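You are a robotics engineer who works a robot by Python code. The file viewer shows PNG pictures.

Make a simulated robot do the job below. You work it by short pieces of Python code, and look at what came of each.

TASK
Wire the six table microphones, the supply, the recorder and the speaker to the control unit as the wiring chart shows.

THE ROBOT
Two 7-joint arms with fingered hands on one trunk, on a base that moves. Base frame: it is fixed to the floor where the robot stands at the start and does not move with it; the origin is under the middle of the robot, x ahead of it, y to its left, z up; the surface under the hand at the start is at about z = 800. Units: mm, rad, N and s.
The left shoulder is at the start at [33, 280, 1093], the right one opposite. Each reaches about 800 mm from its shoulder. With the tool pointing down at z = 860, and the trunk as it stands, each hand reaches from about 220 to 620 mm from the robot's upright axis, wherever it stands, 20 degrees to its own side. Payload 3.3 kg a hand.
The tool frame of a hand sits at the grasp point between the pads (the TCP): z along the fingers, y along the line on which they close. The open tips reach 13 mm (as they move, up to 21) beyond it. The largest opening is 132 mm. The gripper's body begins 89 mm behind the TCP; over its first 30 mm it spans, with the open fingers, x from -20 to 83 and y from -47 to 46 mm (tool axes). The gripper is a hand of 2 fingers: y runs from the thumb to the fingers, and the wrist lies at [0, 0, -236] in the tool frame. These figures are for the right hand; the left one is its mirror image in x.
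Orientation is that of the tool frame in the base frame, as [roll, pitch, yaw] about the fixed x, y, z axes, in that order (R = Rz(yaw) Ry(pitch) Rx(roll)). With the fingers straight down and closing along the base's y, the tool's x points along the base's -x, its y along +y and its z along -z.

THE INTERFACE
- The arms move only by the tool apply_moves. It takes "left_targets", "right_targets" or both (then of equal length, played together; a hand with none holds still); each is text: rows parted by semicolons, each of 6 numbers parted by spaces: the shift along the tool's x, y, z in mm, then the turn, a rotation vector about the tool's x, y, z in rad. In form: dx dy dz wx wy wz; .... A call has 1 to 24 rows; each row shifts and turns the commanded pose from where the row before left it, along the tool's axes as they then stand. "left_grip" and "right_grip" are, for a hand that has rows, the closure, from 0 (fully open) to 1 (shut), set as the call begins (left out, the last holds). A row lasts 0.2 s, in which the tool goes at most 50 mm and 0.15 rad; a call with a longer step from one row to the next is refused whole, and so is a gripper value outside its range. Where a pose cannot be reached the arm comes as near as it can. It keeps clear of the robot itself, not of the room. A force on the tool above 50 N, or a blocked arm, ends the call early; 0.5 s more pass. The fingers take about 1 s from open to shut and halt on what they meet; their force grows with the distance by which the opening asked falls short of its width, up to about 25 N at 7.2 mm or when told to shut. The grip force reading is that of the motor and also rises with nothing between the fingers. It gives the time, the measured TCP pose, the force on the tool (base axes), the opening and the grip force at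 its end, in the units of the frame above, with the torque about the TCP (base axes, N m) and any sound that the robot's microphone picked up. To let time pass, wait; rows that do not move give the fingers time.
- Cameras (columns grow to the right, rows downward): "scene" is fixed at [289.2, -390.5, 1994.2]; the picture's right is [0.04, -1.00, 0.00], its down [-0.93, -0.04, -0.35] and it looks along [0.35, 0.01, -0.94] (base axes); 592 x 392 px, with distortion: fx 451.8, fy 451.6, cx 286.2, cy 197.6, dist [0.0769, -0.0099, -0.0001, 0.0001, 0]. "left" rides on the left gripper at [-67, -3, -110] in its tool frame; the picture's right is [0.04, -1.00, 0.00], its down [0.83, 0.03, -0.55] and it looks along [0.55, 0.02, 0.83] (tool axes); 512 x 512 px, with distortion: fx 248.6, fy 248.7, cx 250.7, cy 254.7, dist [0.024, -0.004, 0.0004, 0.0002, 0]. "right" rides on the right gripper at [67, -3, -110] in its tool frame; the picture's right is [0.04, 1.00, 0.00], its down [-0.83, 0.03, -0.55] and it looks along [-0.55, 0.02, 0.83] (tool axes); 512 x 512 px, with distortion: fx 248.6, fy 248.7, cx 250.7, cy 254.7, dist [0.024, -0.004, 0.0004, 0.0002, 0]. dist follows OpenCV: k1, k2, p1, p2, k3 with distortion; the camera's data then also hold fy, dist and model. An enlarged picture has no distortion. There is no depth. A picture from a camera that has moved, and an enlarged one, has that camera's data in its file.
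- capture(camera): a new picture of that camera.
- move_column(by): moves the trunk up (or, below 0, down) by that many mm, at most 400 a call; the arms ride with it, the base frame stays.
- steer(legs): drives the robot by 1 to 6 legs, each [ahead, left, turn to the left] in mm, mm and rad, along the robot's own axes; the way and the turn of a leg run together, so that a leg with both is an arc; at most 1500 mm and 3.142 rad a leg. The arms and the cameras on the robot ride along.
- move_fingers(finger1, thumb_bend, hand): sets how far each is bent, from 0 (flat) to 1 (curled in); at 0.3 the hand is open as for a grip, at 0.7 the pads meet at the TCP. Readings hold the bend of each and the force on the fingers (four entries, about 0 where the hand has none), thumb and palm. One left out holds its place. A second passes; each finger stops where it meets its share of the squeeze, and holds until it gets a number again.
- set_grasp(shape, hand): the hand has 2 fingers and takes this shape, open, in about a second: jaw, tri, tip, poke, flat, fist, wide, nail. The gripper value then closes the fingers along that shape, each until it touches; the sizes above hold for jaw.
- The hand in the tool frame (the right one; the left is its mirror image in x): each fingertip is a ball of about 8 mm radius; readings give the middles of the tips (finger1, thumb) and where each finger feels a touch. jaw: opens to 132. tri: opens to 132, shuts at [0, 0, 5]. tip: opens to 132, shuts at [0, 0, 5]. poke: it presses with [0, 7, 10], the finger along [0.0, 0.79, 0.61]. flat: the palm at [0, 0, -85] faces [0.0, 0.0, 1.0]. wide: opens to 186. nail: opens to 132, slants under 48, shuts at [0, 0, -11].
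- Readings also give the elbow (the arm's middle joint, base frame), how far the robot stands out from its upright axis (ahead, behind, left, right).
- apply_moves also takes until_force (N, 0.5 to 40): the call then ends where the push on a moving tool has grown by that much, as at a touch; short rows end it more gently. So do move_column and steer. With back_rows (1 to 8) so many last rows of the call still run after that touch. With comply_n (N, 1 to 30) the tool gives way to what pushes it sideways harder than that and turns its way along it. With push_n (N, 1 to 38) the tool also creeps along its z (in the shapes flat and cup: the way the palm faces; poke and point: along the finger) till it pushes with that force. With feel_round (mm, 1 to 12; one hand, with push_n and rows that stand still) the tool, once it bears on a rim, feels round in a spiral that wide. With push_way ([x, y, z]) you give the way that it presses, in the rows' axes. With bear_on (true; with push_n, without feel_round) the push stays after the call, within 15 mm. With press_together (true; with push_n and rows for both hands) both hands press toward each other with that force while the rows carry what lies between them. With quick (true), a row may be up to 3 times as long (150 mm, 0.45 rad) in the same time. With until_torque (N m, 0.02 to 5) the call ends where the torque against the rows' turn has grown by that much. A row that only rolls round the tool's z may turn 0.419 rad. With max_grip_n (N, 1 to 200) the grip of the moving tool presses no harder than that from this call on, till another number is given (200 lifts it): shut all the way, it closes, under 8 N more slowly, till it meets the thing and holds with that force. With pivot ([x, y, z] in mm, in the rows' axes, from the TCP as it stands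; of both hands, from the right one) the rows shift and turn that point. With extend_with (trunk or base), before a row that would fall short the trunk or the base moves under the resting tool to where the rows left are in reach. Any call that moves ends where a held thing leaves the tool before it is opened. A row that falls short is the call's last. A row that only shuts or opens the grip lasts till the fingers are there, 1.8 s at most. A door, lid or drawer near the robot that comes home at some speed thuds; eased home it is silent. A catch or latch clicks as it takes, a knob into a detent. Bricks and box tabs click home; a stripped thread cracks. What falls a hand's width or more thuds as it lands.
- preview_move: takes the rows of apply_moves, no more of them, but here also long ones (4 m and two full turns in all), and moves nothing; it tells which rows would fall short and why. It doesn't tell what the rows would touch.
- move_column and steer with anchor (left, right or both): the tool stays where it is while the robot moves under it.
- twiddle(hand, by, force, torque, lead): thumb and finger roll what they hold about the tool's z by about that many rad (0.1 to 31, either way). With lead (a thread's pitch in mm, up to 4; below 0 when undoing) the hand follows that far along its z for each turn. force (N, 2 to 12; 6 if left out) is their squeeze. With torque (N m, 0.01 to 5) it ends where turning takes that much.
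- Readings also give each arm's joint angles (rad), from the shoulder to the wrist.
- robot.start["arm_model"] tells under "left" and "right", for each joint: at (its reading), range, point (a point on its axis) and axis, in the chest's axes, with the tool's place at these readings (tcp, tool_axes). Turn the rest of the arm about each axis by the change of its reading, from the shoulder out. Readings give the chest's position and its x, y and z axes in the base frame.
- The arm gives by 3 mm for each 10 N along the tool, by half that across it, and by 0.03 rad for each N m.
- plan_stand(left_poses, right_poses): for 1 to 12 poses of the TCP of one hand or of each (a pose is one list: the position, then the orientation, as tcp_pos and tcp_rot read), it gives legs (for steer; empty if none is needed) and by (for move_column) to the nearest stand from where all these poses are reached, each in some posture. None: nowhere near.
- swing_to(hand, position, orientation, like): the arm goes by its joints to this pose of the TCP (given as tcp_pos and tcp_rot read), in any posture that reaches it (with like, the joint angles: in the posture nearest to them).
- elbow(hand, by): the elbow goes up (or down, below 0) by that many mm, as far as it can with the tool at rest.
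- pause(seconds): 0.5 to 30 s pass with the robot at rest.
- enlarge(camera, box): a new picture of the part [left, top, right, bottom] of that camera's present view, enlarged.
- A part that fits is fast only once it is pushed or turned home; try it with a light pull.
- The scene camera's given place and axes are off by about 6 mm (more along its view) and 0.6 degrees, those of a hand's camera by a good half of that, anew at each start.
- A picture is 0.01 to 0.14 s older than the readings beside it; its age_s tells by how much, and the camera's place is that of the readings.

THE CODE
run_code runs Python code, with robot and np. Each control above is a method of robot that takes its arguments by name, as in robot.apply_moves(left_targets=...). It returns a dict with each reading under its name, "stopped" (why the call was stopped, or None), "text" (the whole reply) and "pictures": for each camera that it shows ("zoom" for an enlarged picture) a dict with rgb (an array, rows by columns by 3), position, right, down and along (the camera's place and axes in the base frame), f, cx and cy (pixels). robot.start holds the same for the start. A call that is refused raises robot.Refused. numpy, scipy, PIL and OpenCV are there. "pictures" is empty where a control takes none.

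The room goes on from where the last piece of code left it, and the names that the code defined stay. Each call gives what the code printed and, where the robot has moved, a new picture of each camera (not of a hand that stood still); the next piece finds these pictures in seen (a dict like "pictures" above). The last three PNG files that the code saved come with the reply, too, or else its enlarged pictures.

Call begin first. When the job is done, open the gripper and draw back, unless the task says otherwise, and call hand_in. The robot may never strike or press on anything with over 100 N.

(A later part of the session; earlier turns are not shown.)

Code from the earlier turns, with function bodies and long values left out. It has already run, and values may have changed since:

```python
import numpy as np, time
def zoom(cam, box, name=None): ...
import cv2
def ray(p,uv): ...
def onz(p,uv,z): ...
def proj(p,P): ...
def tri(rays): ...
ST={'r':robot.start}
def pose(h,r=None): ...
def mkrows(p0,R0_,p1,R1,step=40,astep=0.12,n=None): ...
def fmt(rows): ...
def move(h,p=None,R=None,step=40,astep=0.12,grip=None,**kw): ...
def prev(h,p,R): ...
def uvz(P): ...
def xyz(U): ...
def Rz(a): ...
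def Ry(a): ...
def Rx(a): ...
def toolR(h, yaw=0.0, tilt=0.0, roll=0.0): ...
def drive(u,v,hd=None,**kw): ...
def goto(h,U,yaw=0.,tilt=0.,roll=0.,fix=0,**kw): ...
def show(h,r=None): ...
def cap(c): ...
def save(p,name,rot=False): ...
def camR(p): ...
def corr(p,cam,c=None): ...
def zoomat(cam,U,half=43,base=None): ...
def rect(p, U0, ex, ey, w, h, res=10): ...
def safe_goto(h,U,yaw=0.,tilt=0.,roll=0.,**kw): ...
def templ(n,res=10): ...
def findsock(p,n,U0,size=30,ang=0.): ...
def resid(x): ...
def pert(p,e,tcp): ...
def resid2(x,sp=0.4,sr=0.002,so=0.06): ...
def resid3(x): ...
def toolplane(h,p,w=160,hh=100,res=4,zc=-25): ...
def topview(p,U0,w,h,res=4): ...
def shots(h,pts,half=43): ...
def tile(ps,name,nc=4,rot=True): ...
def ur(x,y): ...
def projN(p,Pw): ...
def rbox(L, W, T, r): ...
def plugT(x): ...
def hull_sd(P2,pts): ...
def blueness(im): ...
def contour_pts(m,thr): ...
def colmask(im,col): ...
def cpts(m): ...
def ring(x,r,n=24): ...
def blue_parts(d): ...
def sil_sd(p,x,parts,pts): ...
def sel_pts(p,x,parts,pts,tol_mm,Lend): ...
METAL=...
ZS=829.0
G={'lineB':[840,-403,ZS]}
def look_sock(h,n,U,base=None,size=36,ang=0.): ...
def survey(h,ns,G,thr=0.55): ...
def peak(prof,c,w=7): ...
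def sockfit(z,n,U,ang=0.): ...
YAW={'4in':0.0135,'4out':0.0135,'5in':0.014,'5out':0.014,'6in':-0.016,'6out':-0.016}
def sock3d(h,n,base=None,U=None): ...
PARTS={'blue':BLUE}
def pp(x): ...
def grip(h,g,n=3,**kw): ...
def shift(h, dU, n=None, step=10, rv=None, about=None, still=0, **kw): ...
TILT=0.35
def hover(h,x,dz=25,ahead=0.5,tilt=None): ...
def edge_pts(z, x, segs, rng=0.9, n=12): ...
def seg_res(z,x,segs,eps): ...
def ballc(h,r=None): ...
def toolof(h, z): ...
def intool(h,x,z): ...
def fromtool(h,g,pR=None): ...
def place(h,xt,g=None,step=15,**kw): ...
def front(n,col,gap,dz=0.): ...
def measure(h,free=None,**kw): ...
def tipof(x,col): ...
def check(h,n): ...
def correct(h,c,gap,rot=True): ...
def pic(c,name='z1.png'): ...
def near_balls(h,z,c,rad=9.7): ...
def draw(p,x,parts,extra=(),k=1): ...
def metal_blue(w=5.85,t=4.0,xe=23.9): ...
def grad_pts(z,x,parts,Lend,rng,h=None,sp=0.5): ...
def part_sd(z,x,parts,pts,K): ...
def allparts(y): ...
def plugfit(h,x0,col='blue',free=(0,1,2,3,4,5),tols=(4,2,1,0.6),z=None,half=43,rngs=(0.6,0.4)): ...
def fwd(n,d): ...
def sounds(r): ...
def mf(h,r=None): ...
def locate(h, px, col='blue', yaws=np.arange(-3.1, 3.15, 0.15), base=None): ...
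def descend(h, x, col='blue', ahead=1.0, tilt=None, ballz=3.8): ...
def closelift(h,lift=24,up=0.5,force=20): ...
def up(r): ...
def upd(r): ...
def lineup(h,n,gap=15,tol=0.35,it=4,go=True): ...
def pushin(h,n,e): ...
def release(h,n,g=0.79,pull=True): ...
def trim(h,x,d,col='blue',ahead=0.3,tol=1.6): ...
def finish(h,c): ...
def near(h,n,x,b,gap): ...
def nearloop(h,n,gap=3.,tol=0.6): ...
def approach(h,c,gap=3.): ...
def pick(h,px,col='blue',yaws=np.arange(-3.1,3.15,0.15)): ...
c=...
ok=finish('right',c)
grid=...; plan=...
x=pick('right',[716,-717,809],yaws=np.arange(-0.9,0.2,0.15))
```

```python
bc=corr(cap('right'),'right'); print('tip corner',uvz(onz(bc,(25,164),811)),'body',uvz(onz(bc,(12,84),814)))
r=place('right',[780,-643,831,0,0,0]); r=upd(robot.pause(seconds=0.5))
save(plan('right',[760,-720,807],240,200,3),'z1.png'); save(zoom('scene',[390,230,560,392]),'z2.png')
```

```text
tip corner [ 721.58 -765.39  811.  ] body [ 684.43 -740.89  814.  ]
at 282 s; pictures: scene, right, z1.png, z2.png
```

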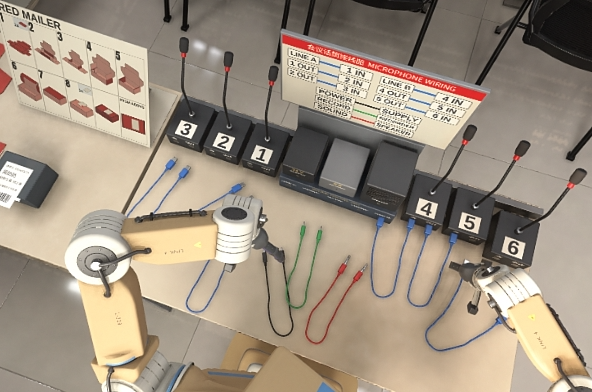

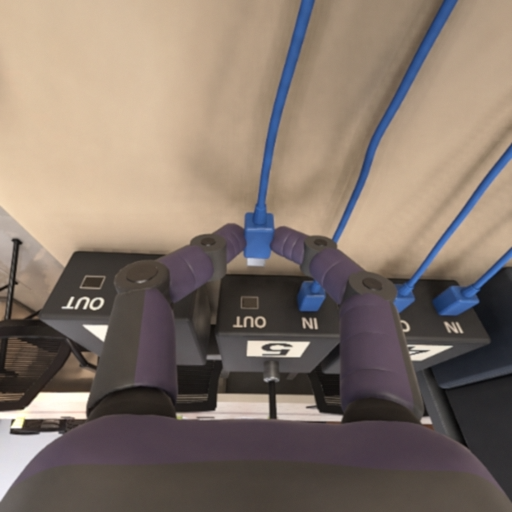

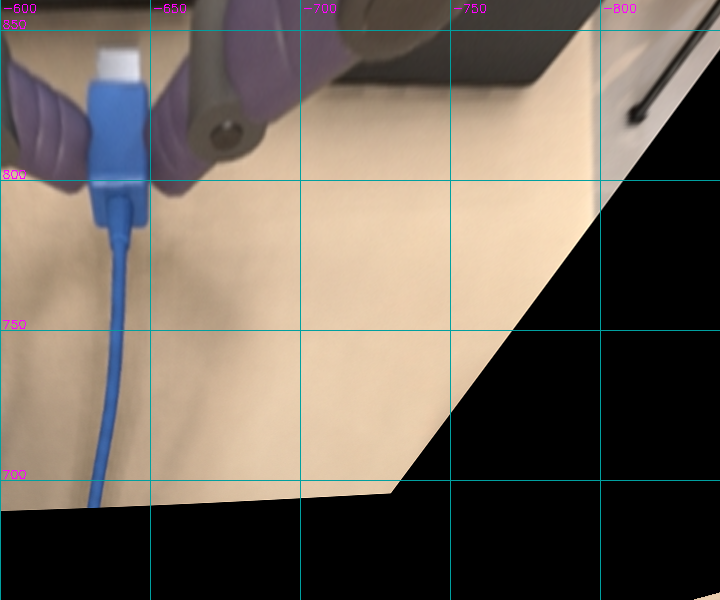

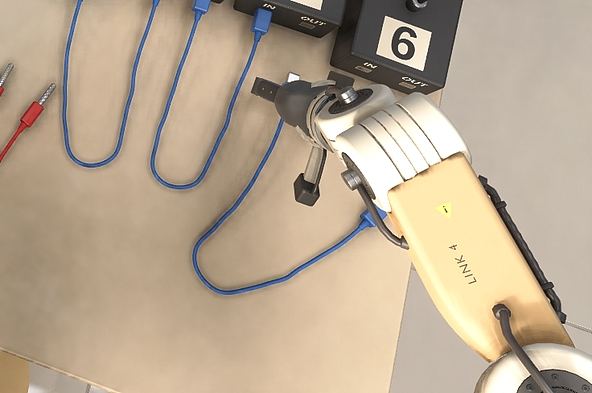

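```python
c=lineup('right','5out',tol=0.6); save(zoom('scene',[390,230,560,392]),'z3.png')
ok=c is not None and finish('right',c)
if ok:
    r=safe_goto('right',[750,-720,890],-0.4,TILT); r=safe_goto('right',[710,-750,880],-0.7,TILT); r=upd(robot.pause(seconds=0.5))
```

```text
plug [ 823.01 -645.33  827.91]  ypr [ 0.4 -0.  -0.6] res 0.017 n 190 in tool [0.7  1.92 7.7 ]
socket 5out [ 866.03 -642.9   828.88] score 0.83 [13.72  9.85]  socket-tip (ahead,left,up) [18.05  2.01  1.  ]
plug [ 825.84 -641.9   828.85]  ypr [0.8 0.2 0.1] res 0.020 n 190 in tool [0.76 1.92 7.59]
socket 5out [ 866.35 -641.8   829.28] score 0.83 [13.72  9.85]  socket-tip (ahead,left,up) [15.51 -0.48  0.34]
right uvz [ 822.12 -644.58  836.1 ] yaw,roll,tilt deg [ 1.19  0.62 20.05] F [-0.85  0.67 -0.2 ] open 12.8 gf 9.3 q [1.955, 0.552, -2.084, 1.258, -1.044, 0.14, 0.738]
plug [ 836.92 -641.53  830.04]  ypr [0.7 0.6 0.4] res 0.023 n 191 in tool [0.93 1.91 7.5 ]
near: on plane (left,up) -0.85 -0.18 width 13.63  by size [ 3.93 -0.8  -0.82]
plug [ 838.24 -643.2   829.54]  ypr [0.8 0.6 0.5] res 0.017 n 189 in tool [0.96 1.91 7.47]
near: on plane (left,up) -0.34 -0.38 width 13.76  by size [ 2.58 -0.36 -0.09]
STOPPED: stopped in row 9 (right hand): the force on the tool changed by as much as was asked; the 
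depth about 4.5 F [1.52 0.18 0.5 ]
STOPPED: stopped in row 15 (right hand): the force on the tool changed by as much as was asked; the
depth about 8.0 F [-3.77  1.99  1.72] [None, None, None]
at 293 s; pictures: scene, right, z3.png, z1.png, z2.png
```

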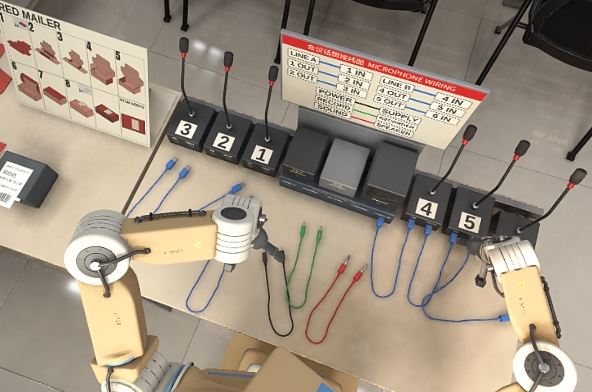

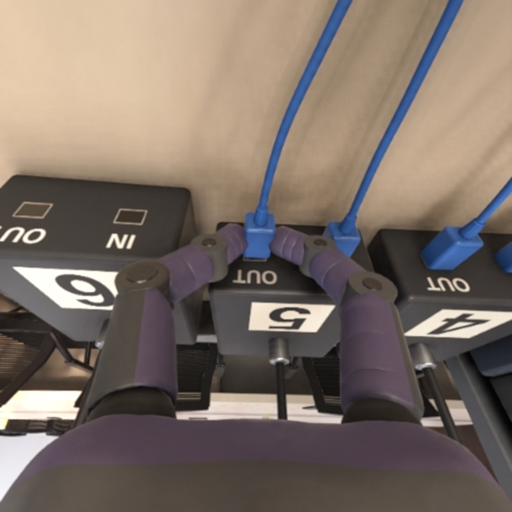

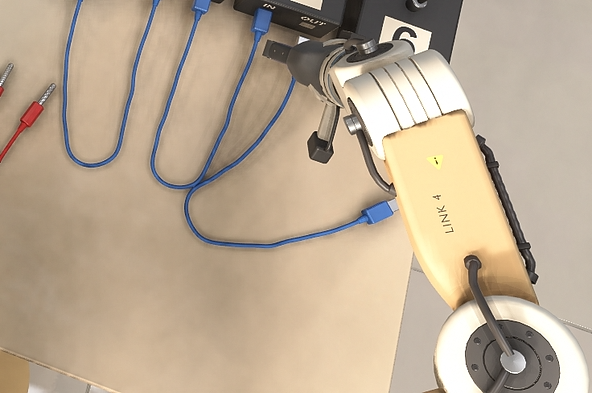

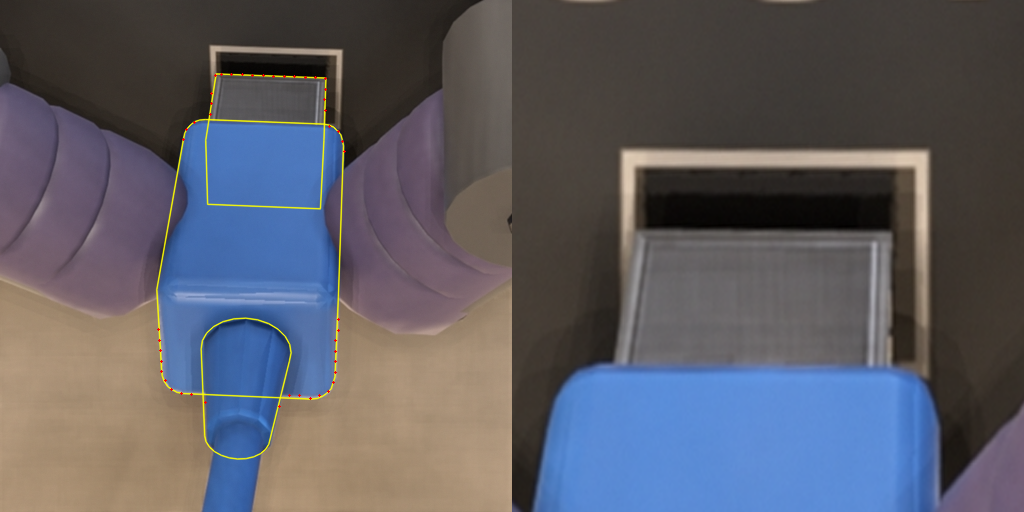

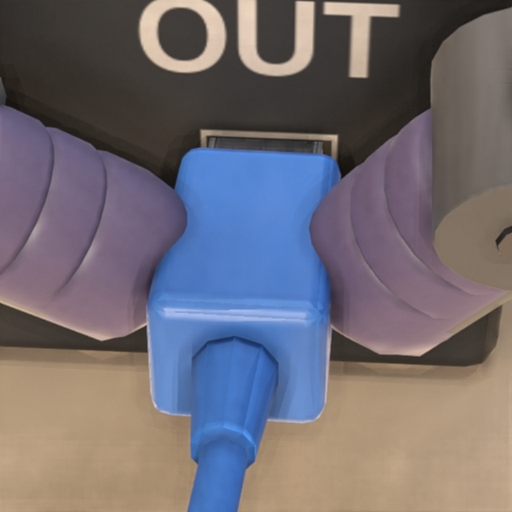

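```python
r=ST['r']; print(r['right_finger forces'],r.get('right_touch'),r['right_fingertips'],r['right_moment'],mf('right'))
b=cap('right')
for n in ('6in','6out'): print(n,sock3d('right',n,b)[:3],G[n])
x,z,b=measure('right')
save(zoom('right',[90,160,270,340]),'z1.png',True)
save(zoom('scene',[440,190,550,290]),'z2.png')
pl=cap('left'); save(pl,'z3.png',True)
```

```text
[18.8, 0.1, 0.0, 0.0, 28.3, 0.1] [[0.1, 10.2, 4.0], [-0.2, -5.6, 4.0]] [[0.2, 14.7, 4.4], [0.4, -11.0, 3.9]] [-0.29, 0.11, -0.16] [-3.77  1.99  1.72]
6in (array([ 838.57, -710.36,  829.6 ]), 0.8202743530273438, array([13.74,  9.84])) [839, -710.5, 829.0]
6out (array([ 837.63, -758.34,  829.75]), 0.8196645379066467, array([13.74,  9.83])) [838.2, -758.7, 829.0]
plug [ 846.05 -642.22  832.16]  ypr [-0.3 -4.3 -0. ] res 0.018 n 110 in tool [1.96 1.88 5.92]
at 293 s; pictures: z1.png, z2.png, z3.png
```

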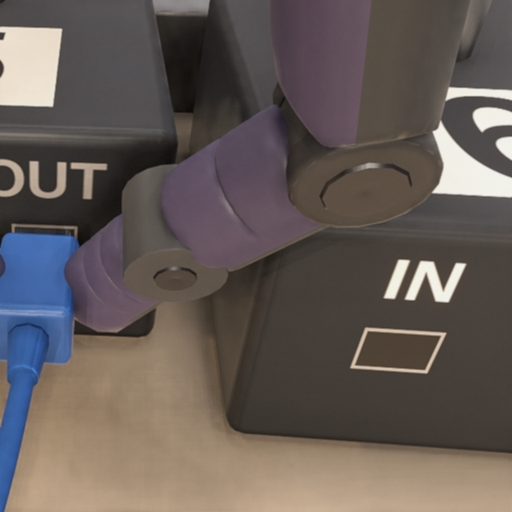

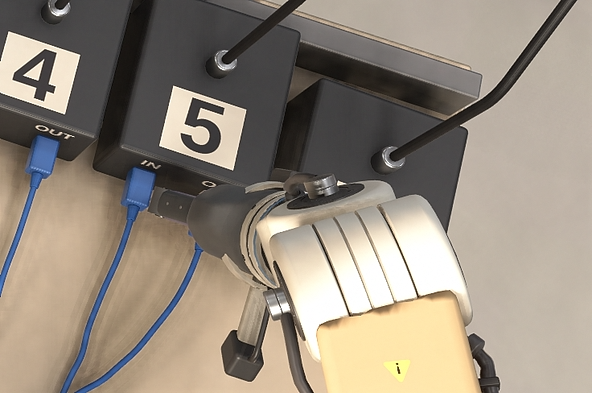

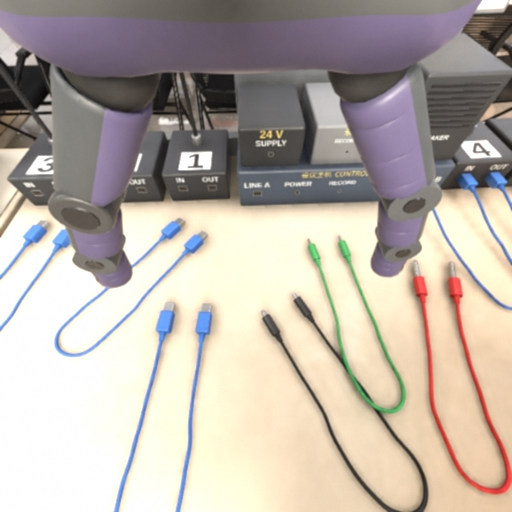

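```python
r=shift('right',[-1.2,0,0],n=1,still=3); print(mf('right'),r['right_finger forces'])
r=grip('right',0.84,n=4); print(r['right_opening'],r['right_finger forces'],mf('right'))
r=shift('right',[-7,0,0],step=2,still=3); print(mf('right'),r['right_finger forces'])
z=corr(zoomat('right',x[:3]),'right'); x,e,n,z=plugfit('right',x,z=z,rngs=()); print(pp(x),e,n)
p,R=toolof('right',z); t=np.array(r['right_fingertips']).mean(0); B=uvz(p+R@np.array([0,t[1],t[2]])); print('tips from plug',B-x[:3])
save(draw(z,x,PARTS['blue']),'z1.png')
```

```text
[-2.35  1.57  1.59] [18.5, 0.0, 0.0, 0.0, 26.3, 0.1]
19.5 [0.4, 0.0, 0.0, 0.0, 5.9, 0.0] [-3.12  3.77  1.03]
[-0.23  1.18  0.78] [0.2, 0.0, 0.1, 0.0, 0.6, 0.0]
[ 849.62 -642.53  828.32]  ypr [ 2.3  1.1 -0.6] 0.04910190843893985 303
tips from plug [-7.46 -0.57  5.09]
at 298 s; pictures: scene, right, z1.png
```

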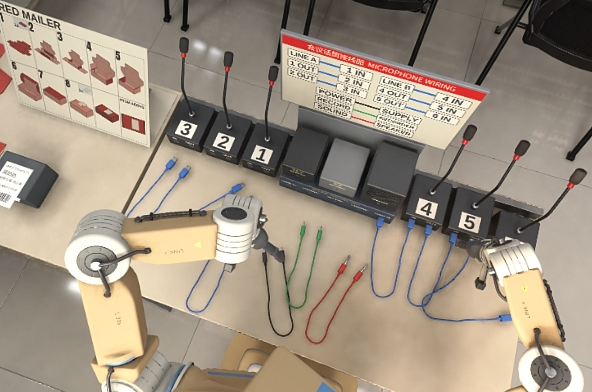

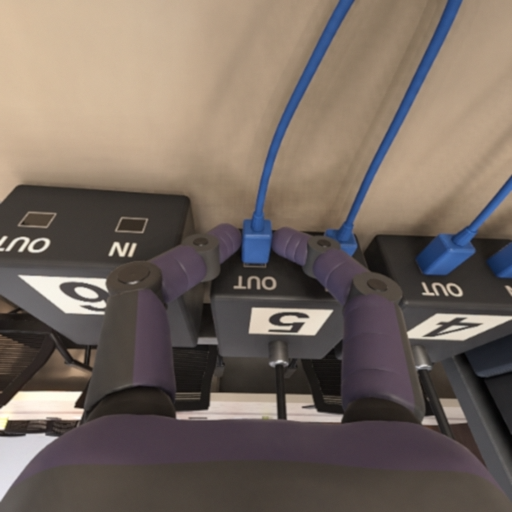

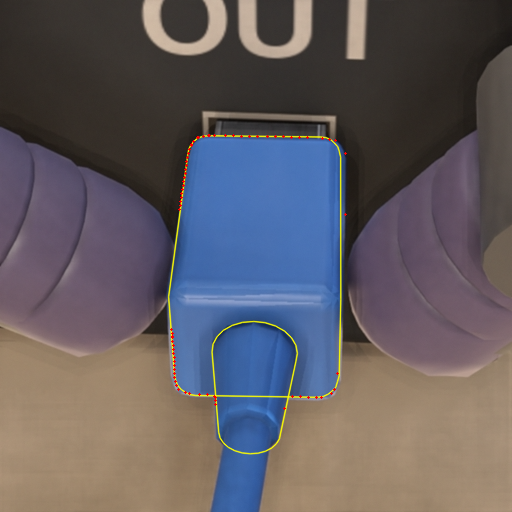

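```python
r=shift('right',[0,0,-2.2],rv=[0,-0.14,0],about=ballc('right'),still=3); show('right'); print(r['right_finger forces'],mf('right'))
r=grip('right',1.0,n=6,max_grip_n=20); print(r['right_opening'],r['right_finger forces'],mf('right'),r.get('right_touch'))
r=shift('right',fwd('5out',10),step=0.7,until_force=14); r=upd(robot.pause(seconds=0.5)); print(r['right_finger forces'],mf('right'))
save(zoomat('right',ballc('right')),'z1.png',True)
```

```text
right uvz [ 838.54 -646.63  836.2 ] yaw,roll,tilt deg [ 1.44  0.59 27.96] F [0.2  1.01 0.8 ] open 20.1 gf 0.0 q [1.925, 0.632, -2.047, 1.377, -0.942, -0.04, 0.754]
[0.5, 0.1, 0.0, 0.0, 0.1, 0.1] [-0.15  0.54  0.11]
13.5 [17.5, 0.0, 0.0, 0.0, 17.5, 0.1] [0.27 0.15 0.03] [[0.1, 10.5, 4.2], [0.4, -5.8, 4.7]]
HEARD: snap
[19.1, 0.0, 0.0, 0.0, 24.6, 0.0] [-12.45   1.46   0.58]
at 304 s; pictures: scene, right, z1.png
```

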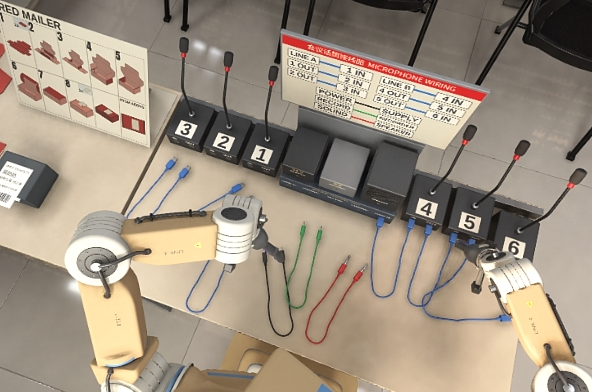

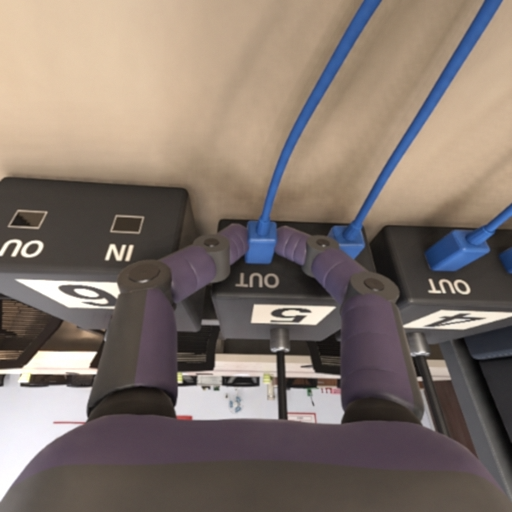

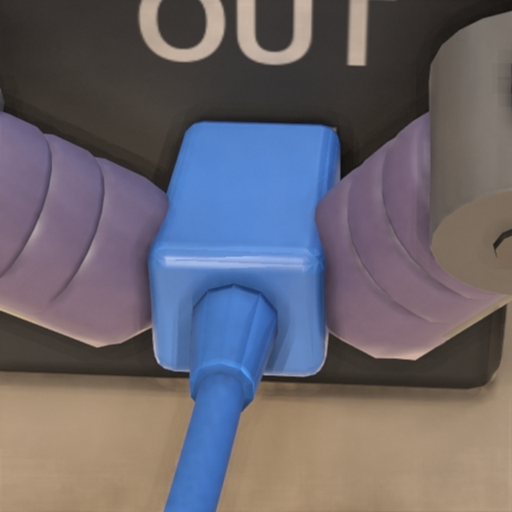

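```python
z=release('right','5out',g=0.84)
r=grip('right',0.79)
r=safe_goto('right',[790,-620,870],-0.45,TILT); r=upd(robot.pause(seconds=0.5))
save(zoomat('right',[850,-630,829],60),'z1.png',True)
r=safe_goto('right',[740,-720,890],-0.5,TILT); r=safe_goto('right',[705,-770,870],-1.1,TILT); r=upd(robot.pause(seconds=0.5)); show('right')
```

```text
pull [2.54 0.23 0.58] moved -2.4
repush [-3.68 -0.77  0.12]
right uvz [ 703.43 -769.07  870.6 ] yaw,roll,tilt deg [-63.34  -0.03  20.11] F [-0.22  0.03  0.7 ] open 29.5 gf 0.1 q [2.234, 0.717, -2.285, 1.63, -1.372, 0.087, 1.899]
at 321 s; pictures: scene, right, z1.png
```

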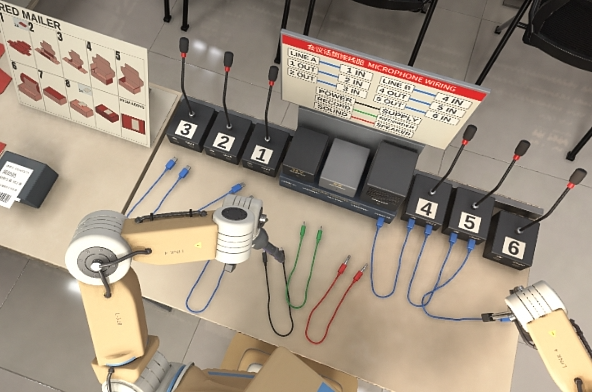

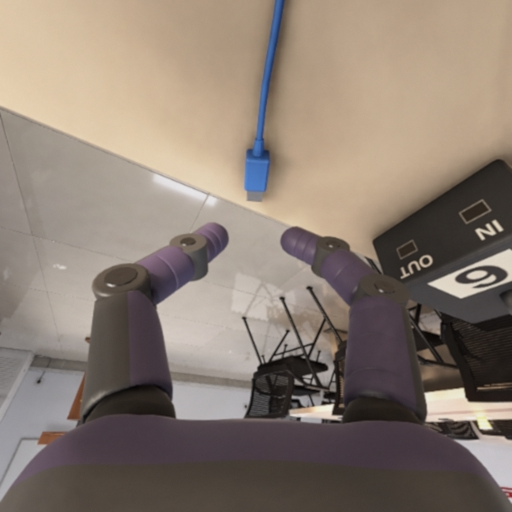

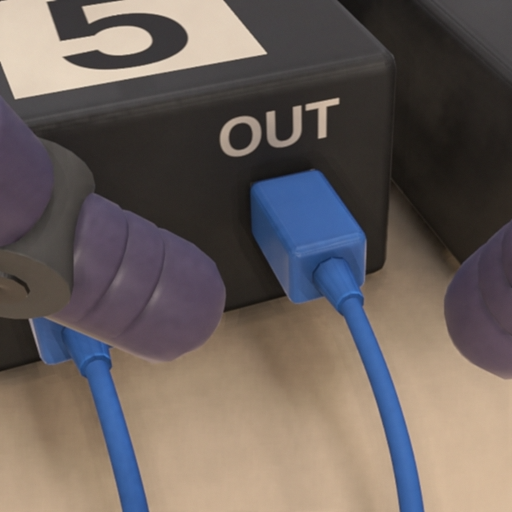

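```python
x=pick('right',(257,170),yaws=np.arange(-1.6,-0.6,0.15))
if x is not None:
    r=place('right',[735,-730,832,-0.5,0,0])
    c=lineup('right','6in',tol=0.6)
```

```text
located [ 703.69 -770.09  806.7 ]  ypr [-64.6   0.    0. ] score 0.79 res 0.029 n 390
 plug [ 704.67 -769.23  807.59]  ypr [-64.6   0.    0. ] res 0.038 n 324 to go [ 0.94  0.12 -8.88] dyaw -0.1
 plug [ 703.36 -769.8   808.57]  ypr [-64.7   0.    0. ] res 0.051 n 321 to go [ -0.5   -0.3  -11.04] dyaw -0.0
STOPPED: stopped in row 9 (right hand): the force on the tool changed by as much as was asked; the 
 tips from plug middle (ahead,left,up) [ 1.33 -0.93  4.27] touch [[0.8, 6.8, 3.4], [-0.7, -9.5, 3.1]]
STOPPED: stopped in row 2 (right hand): the held thing left the tool; the commanded pose is now the
plug [ 705.02 -769.42  806.53]  ypr [-65.9  -0.8  -0.9] res 0.025 n 186 in tool [2.81 0.34 6.01]
right uvz [ 702.88 -769.98  839.5 ] yaw,roll,tilt deg [-64.54  -0.03  20.  ] F [0.48 0.15 0.1 ] open 13.1 gf 9.3 q [2.14, 0.723, -2.267, 1.62, -1.337, 0.026, 1.937]
[[-0.6, 14.3, 5.6], [0.5, -13.9, 3.8]] [8.2, 0.1, 0.0, 0.0, 8.2, 0.0] [[0.1, 7.5, 4.9], [0.1, -8.2, 4.2]]
plug [ 704.3  -769.04  830.84]  ypr [-65.9   0.2  -0.6] res 0.019 n 173 in tool [2.27 0.39 7.05]
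plug [ 798.4  -709.29  829.38]  ypr [-0.7  0.5  0.1] res 0.027 n 200 in tool [2.05 0.39 7.31]
socket 6in [ 838.67 -709.99  829.82] score 0.83 [13.73  9.85]  socket-tip (ahead,left,up) [15.28 -0.14  0.23]
right uvz [ 797.23 -711.67  836.5 ] yaw,roll,tilt deg [ 0.78  0.79 19.94] F [ 0.25  0.19 -0.6 ] open 13.1 gf 9.3 q [2.051, 0.73, -2.197, 1.37, -0.993, 0.166, 0.668]
at 336 s; pictures: scene, right, z1.png
```

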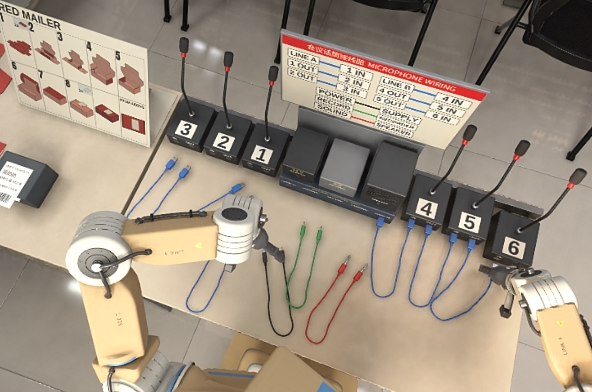

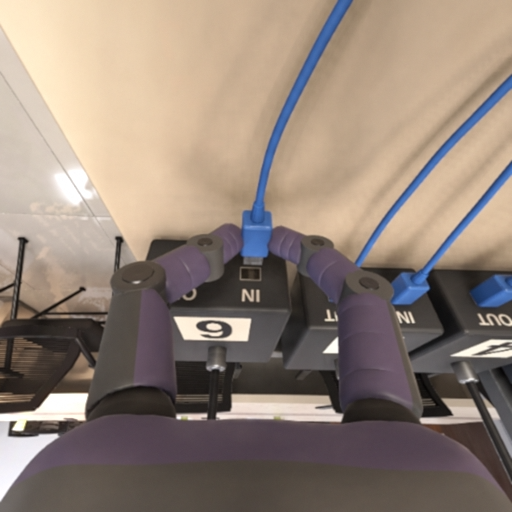

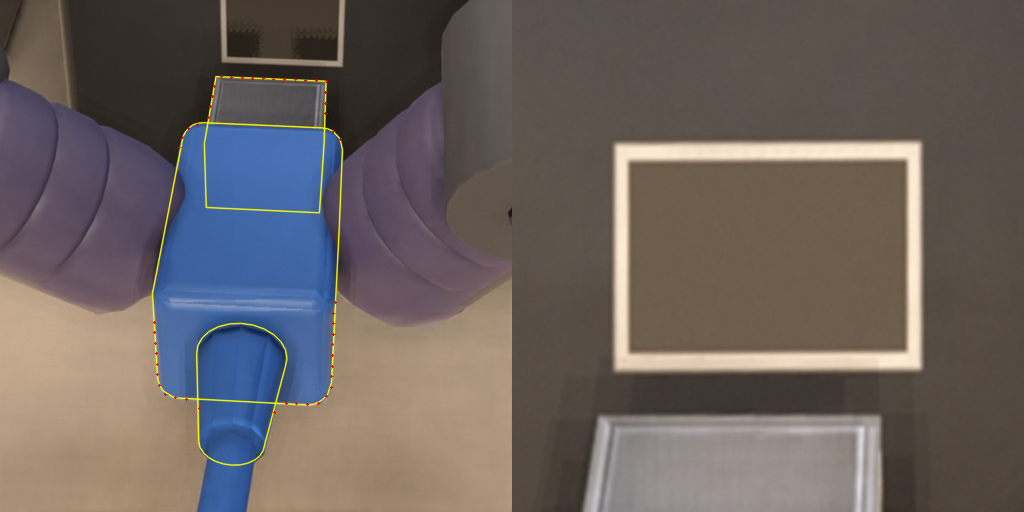

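```python
ok=finish('right',c)
if ok:
    print(ST['r']['right_opening'])
    r=safe_goto('right',[740,-640,900],0,TILT); r=upd(robot.pause(seconds=0.5)); show('right')
```

```text
plug [ 810.79 -711.28  828.54]  ypr [-0.7  0.6  0.4] res 0.041 n 199 in tool [2.1  0.37 7.31]
near: on plane (left,up) 0.25 0.91 width 13.73  by size [2.92 0.25 0.96]
plug [ 809.18 -711.38  829.25]  ypr [-0.5  0.4  0.2] res 0.043 n 201 in tool [2.12 0.36 7.18]
near: on plane (left,up) -0.43 -0.09 width 13.69  by size [ 3.29 -0.41 -0.29]
STOPPED: stopped in row 7 (right hand): the force on the tool changed by as much as was asked; the 
depth about 1.0 F [0.25 0.19 0.  ]
at 341 s; pictures: scene, right, z1.png, z2.png
```

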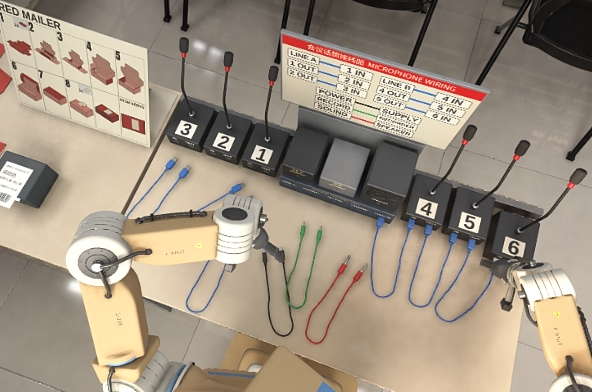

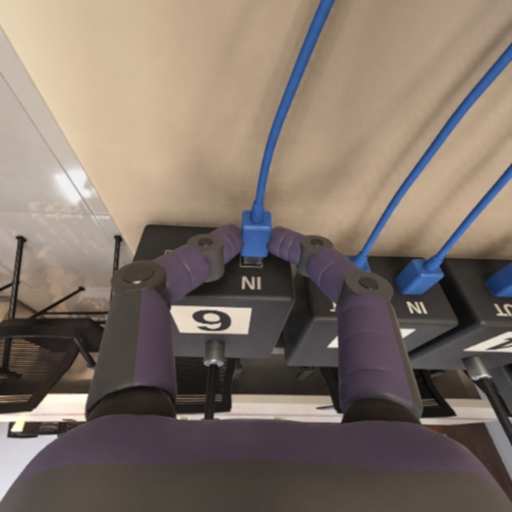

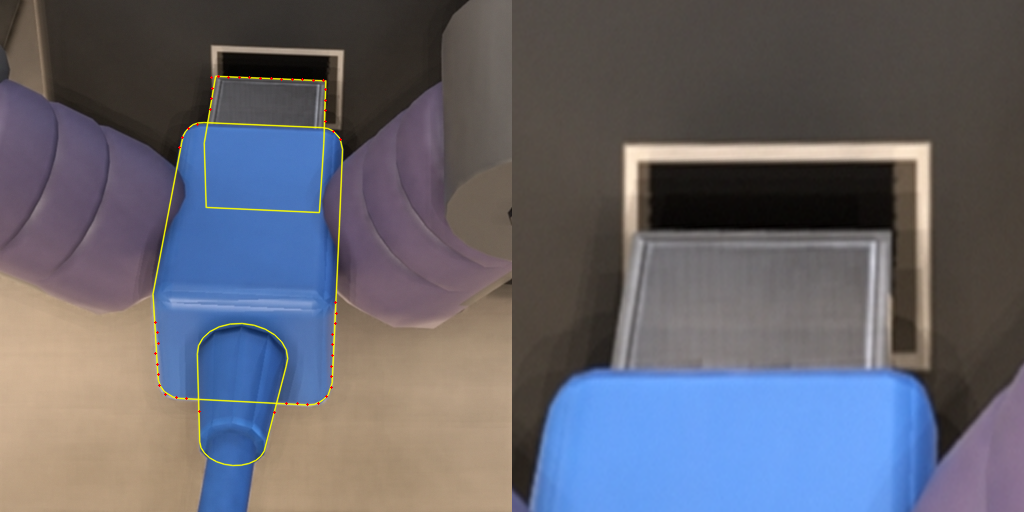

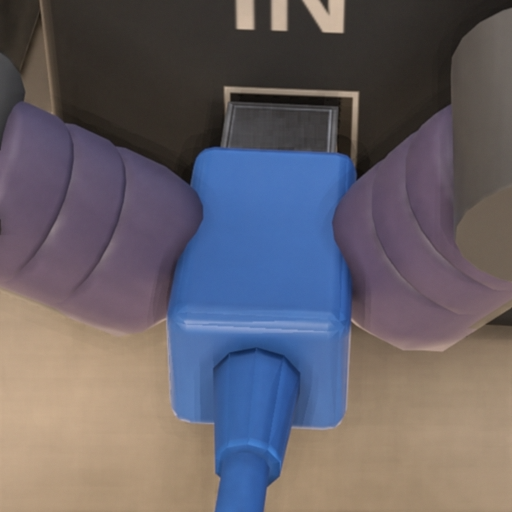

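```python
def retry(h,n,gap=0.):
    e=nearloop(h,n,gap,tol=0.45)
    if e is None: return False
    return pushin(h,n,e)
ok=retry('right','6in',0.); save(zoomat('right',ballc('right')),'z2.png',True)
if ok:
    release('right','6in'); print(ST['r']['right_opening'])
    r=safe_goto('right',[740,-640,900],0,TILT); r=upd(robot.pause(seconds=0.5)); show('right')
```

```text
plug [ 815.95 -711.06  828.71]  ypr [-0.6  3.5 -0.2] res 0.026 n 190 in tool [1.25 0.22 8.67]
near: on plane (left,up) -0.73 -1.51 width 13.84  by size [-1.15 -0.8  -0.68]
plug [ 813.36 -710.7   828.39]  ypr [-0.1  0.   1.5] res 0.027 n 192 in tool [ 2.4  -0.09  6.91]
near: on plane (left,up) -0.85 0.58 width 13.64  by size [ 0.73 -0.81  0.06]
plug [ 813.38 -710.94  828.65]  ypr [ 0.1 -0.5  1.3] res 0.027 n 187 in tool [ 2.5  -0.08  6.7 ]
near: on plane (left,up) -0.71 0.53 width 13.65  by size [ 0.7  -0.66  0.03]
plug [ 812.93 -711.1   830.8 ]  ypr [-0.3  1.7  1. ] res 0.038 n 190 in tool [ 2.78 -0.16  5.6 ]
near: on plane (left,up) 0.72 -1.38 width 13.63  by size [ 0.88  0.78 -2.01]
STOPPED: stopped in row 12 (right hand): the force on the tool changed by as much as was asked; the
depth about 6.1 F [-1.33  0.2   0.1 ]
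depth about 14.3 F [-7.57  1.09  1.16] [None, None, None]
at 350 s; pictures: scene, right, z1.png, z2.png
```

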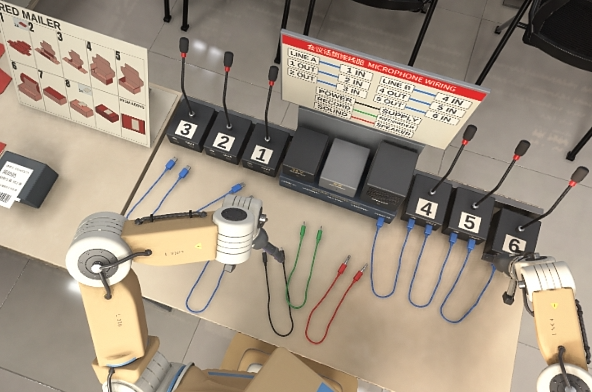

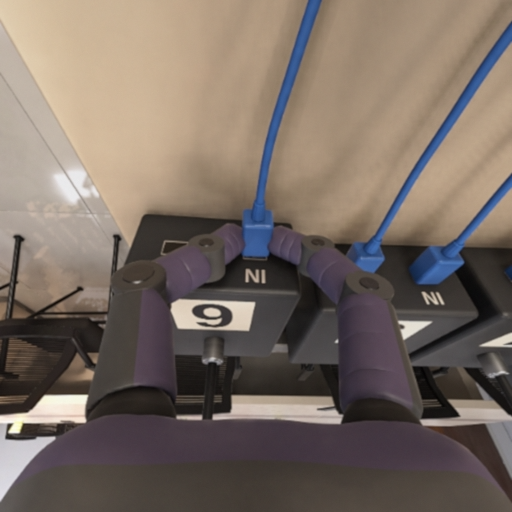

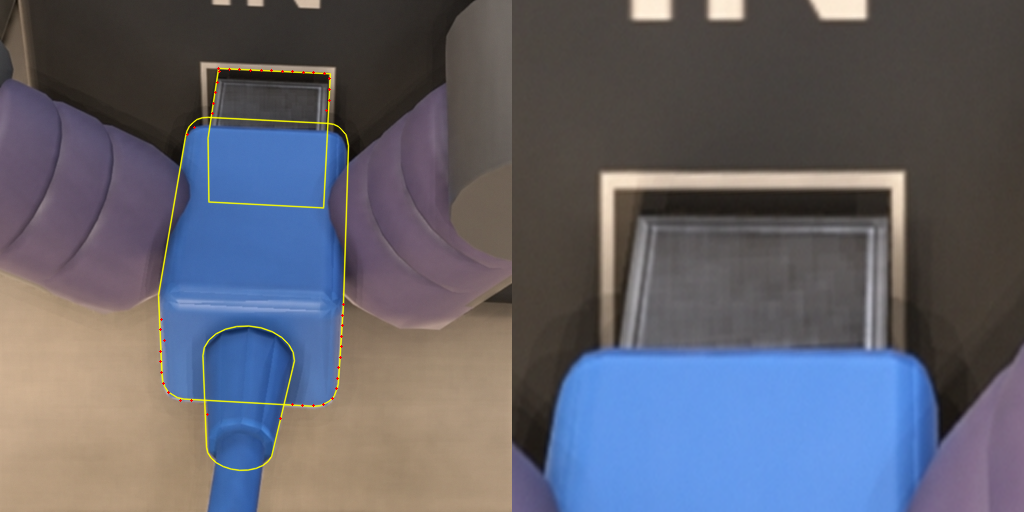

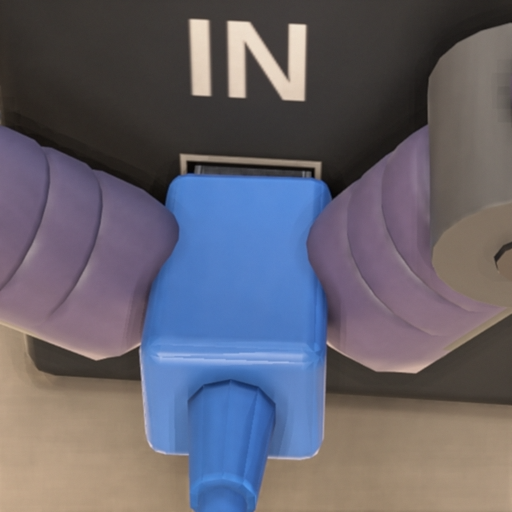

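```python
print(ST['r']['right_finger forces'],mf('right')); show('right')
zs=zoom('scene',[455,180,555,280]); save(zs,'z1.png')
save(grid(topview(zs,[920,-700,815],260,200,3),[920,-700,815],3),'z2.png')
save(grid(topview(zs,[920,-700,855],260,200,3),[920,-700,855],3),'z3.png')
p,R=pose('right'); print(prev('right',p+xyz([32,0,0]),R))
```

```text
[19.3, 0.0, 0.1, 0.1, 18.0, 0.0] [-7.57  1.09  1.16]
right uvz [ 829.2  -711.76  837.5 ] yaw,roll,tilt deg [ 0.69  0.84 19.71] F [-7.71  1.08  1.6 ] open 13.6 gf 20.6 q [1.965, 0.616, -2.147, 1.1, -1.021, 0.253, 0.555]
every row is in reach
right fingertips at the last pose, as now bent (base frame): [[608.0, -930.0, 833.0], [600.0, -956.0, 833.0]]
at 350 s; pictures: scene, z1.png, z2.png, z3.png
```

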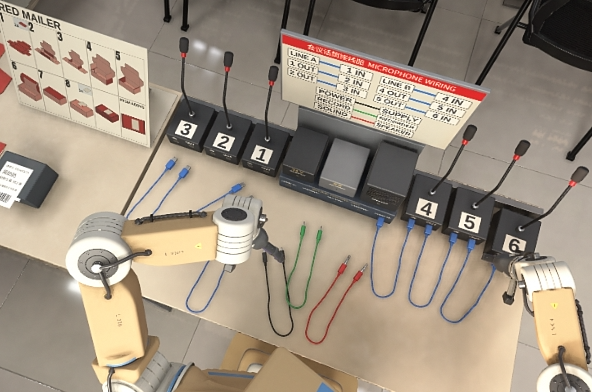

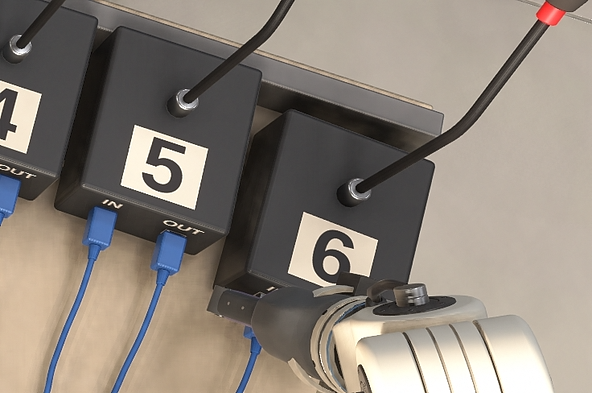

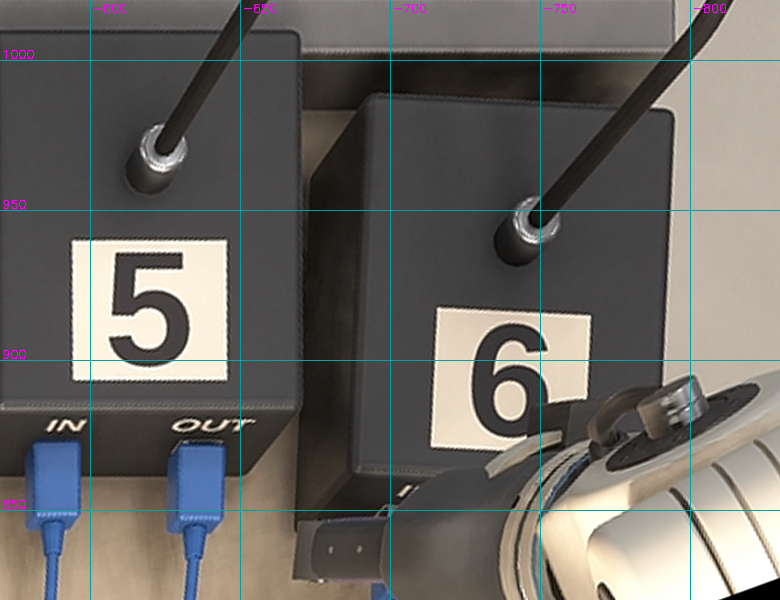

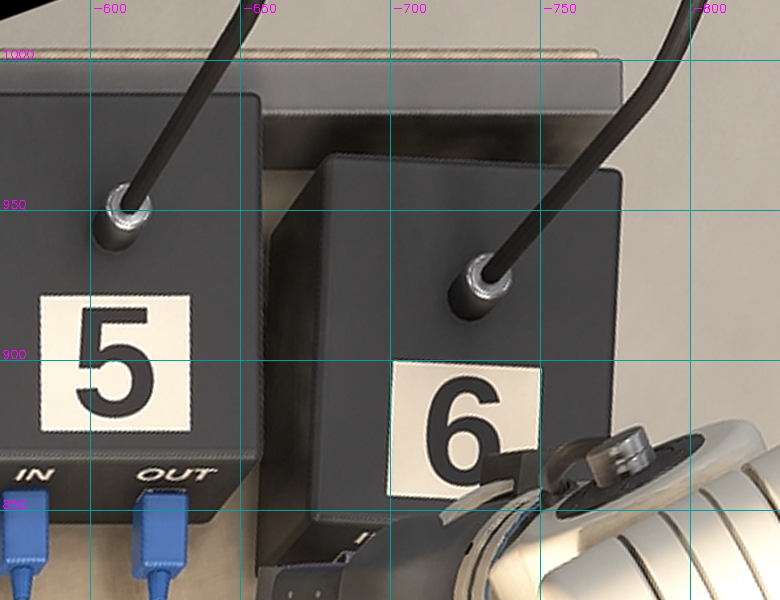

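```python
for i in range(4):
    r=shift('right',[8,0,0],step=0.8,until_force=7); r=upd(robot.pause(seconds=0.5)); print(uvz(r['right_tcp_pos']),mf('right'),r['right_finger forces'])
    if mf('right')[0]<-11 or i==1: break
zs=zoom('scene',[455,180,555,280]); save(grid(topview(zs,[920,-700,855],260,200,3),[920,-700,855],3),'z1.png')
save(zoomat('right',ballc('right')),'z2.png',True)
```

```text
[ 839.15 -712.32  837.1 ] [-6.68  0.16  1.05] [18.5, 0.0, 0.0, 0.0, 19.0, 0.1]
[ 846.79 -711.23  836.1 ] [-8.56  1.69  1.85] [19.5, 0.0, 0.0, 0.0, 18.2, 0.0]
at 356 s; pictures: scene, right, z1.png, z2.png
```

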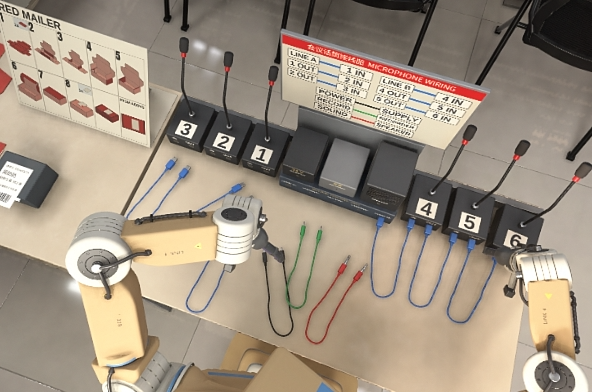

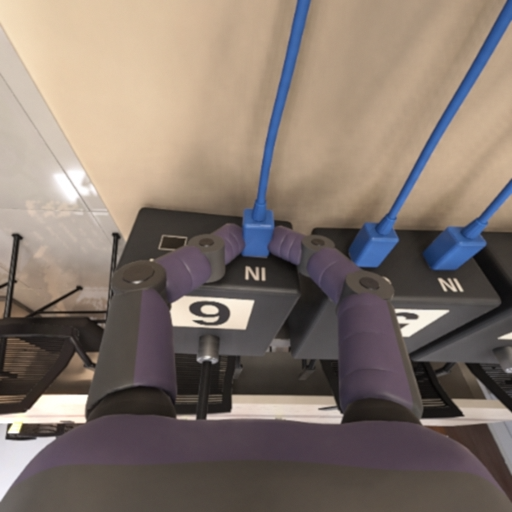

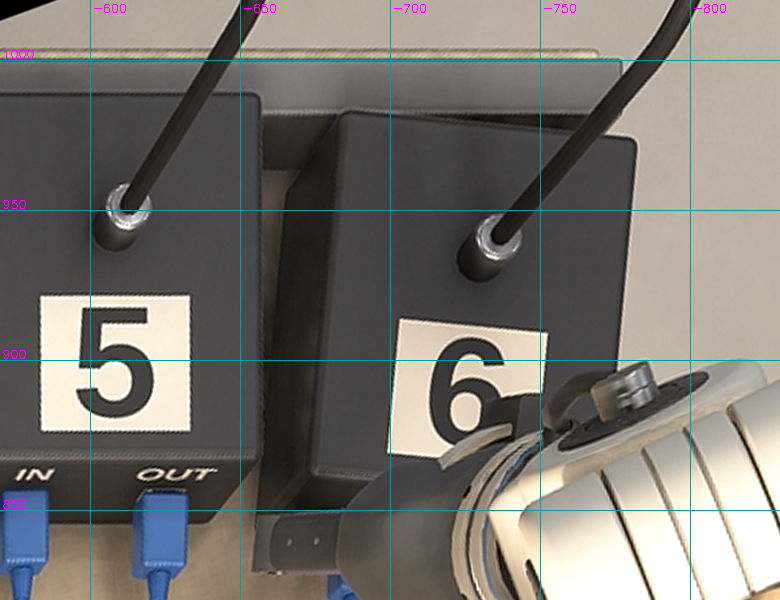

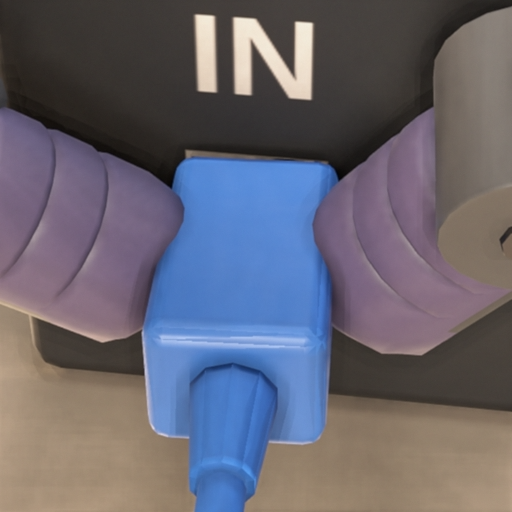

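```python
for i in range(4):
    r=shift('right',[6,0,0],step=0.7,until_force=8); hd=r.get('heard'); r=upd(robot.pause(seconds=0.5)); print(uvz(r['right_tcp_pos']),mf('right'),r['right_finger forces'])
    if mf('right')[0]<-13 or hd or r.get('heard'): break
show('right')
zs=zoom('scene',[455,180,555,280]); save(grid(topview(zs,[920,-700,855],260,200,3),[920,-700,855],3),'z1.png')
save(zoomat('right',ballc('right')),'z2.png',True)
```

```text
HEARD: snap
[ 852.13 -714.76  837.2 ] [-7.47 -0.55  0.78] [18.5, 0.0, 0.1, 0.0, 19.2, 0.0]
right uvz [ 852.13 -714.76  837.2 ] yaw,roll,tilt deg [ 0.61  0.79 19.6 ] F [-6.51  0.31  0.3 ] open 13.7 gf 20.3 q [1.918, 0.501, -2.187, 0.869, -1.005, 0.365, 0.49]
at 359 s; pictures: scene, right, z1.png, z2.png
```

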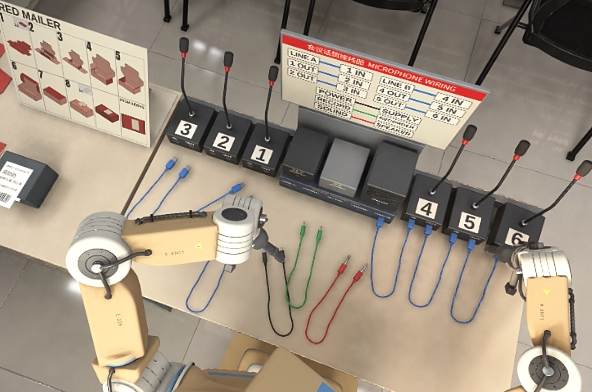

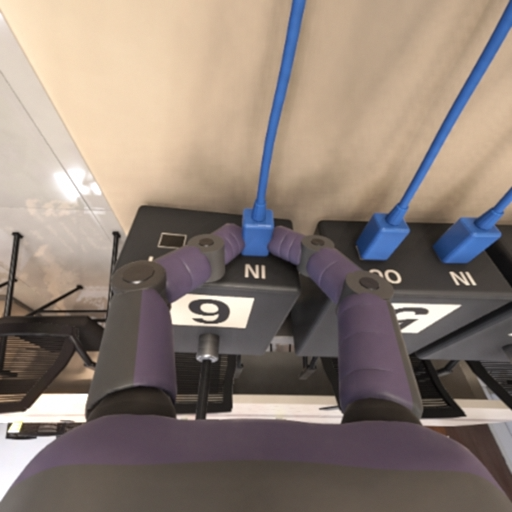

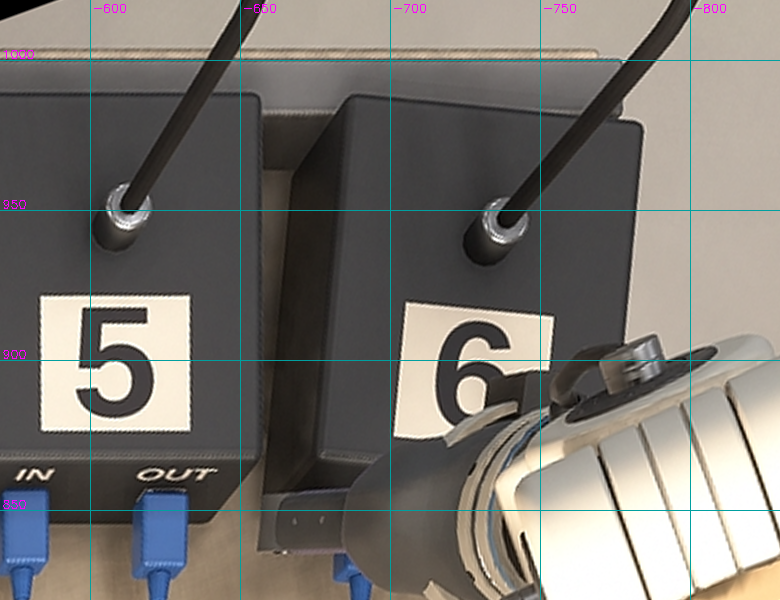

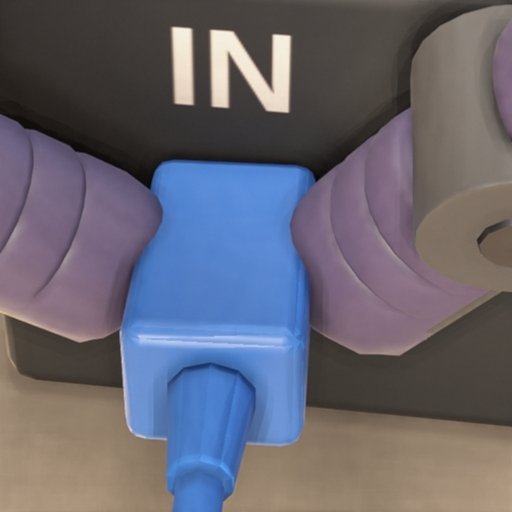

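```python
r=shift('right',[4,0,0],step=0.7,until_force=6); r=upd(robot.pause(seconds=0.5)); print(uvz(r['right_tcp_pos']),mf('right'))
release('right','6in'); print(ST['r']['right_opening'])
r=shift('right',[-30,0,30],step=20)
r=grip('right',0.0)
G['6in']=[865,-713,ZS]; YAW['6in']=-0.07
ims=[]
for v,ns_ in ((-670,('6in','5out','5in')),(-480,('4out','4in','lineB'))):
    r=safe_goto('right',[800,v,925],0,0.15)
    if r is None: continue
    r=upd(robot.pause(seconds=0.5)); b=cap('right')
    for n in ns_: ims.append(zoomat('right',np.array(G[n])-[8,0,0],43,base=b))
tile(ims,'z1.png',3)
```

```text
STOPPED: stopped in row 6 (right hand): the force on the tool changed by as much as was asked; the 
[ 853.89 -712.72  836.9 ] [-3.39 -1.13  0.84]
pull [ 1.74 -2.8   0.15] moved -0.3
repush [-2.72 -1.89  0.63]
28.4
at 377 s; pictures: scene, right, z1.png
```

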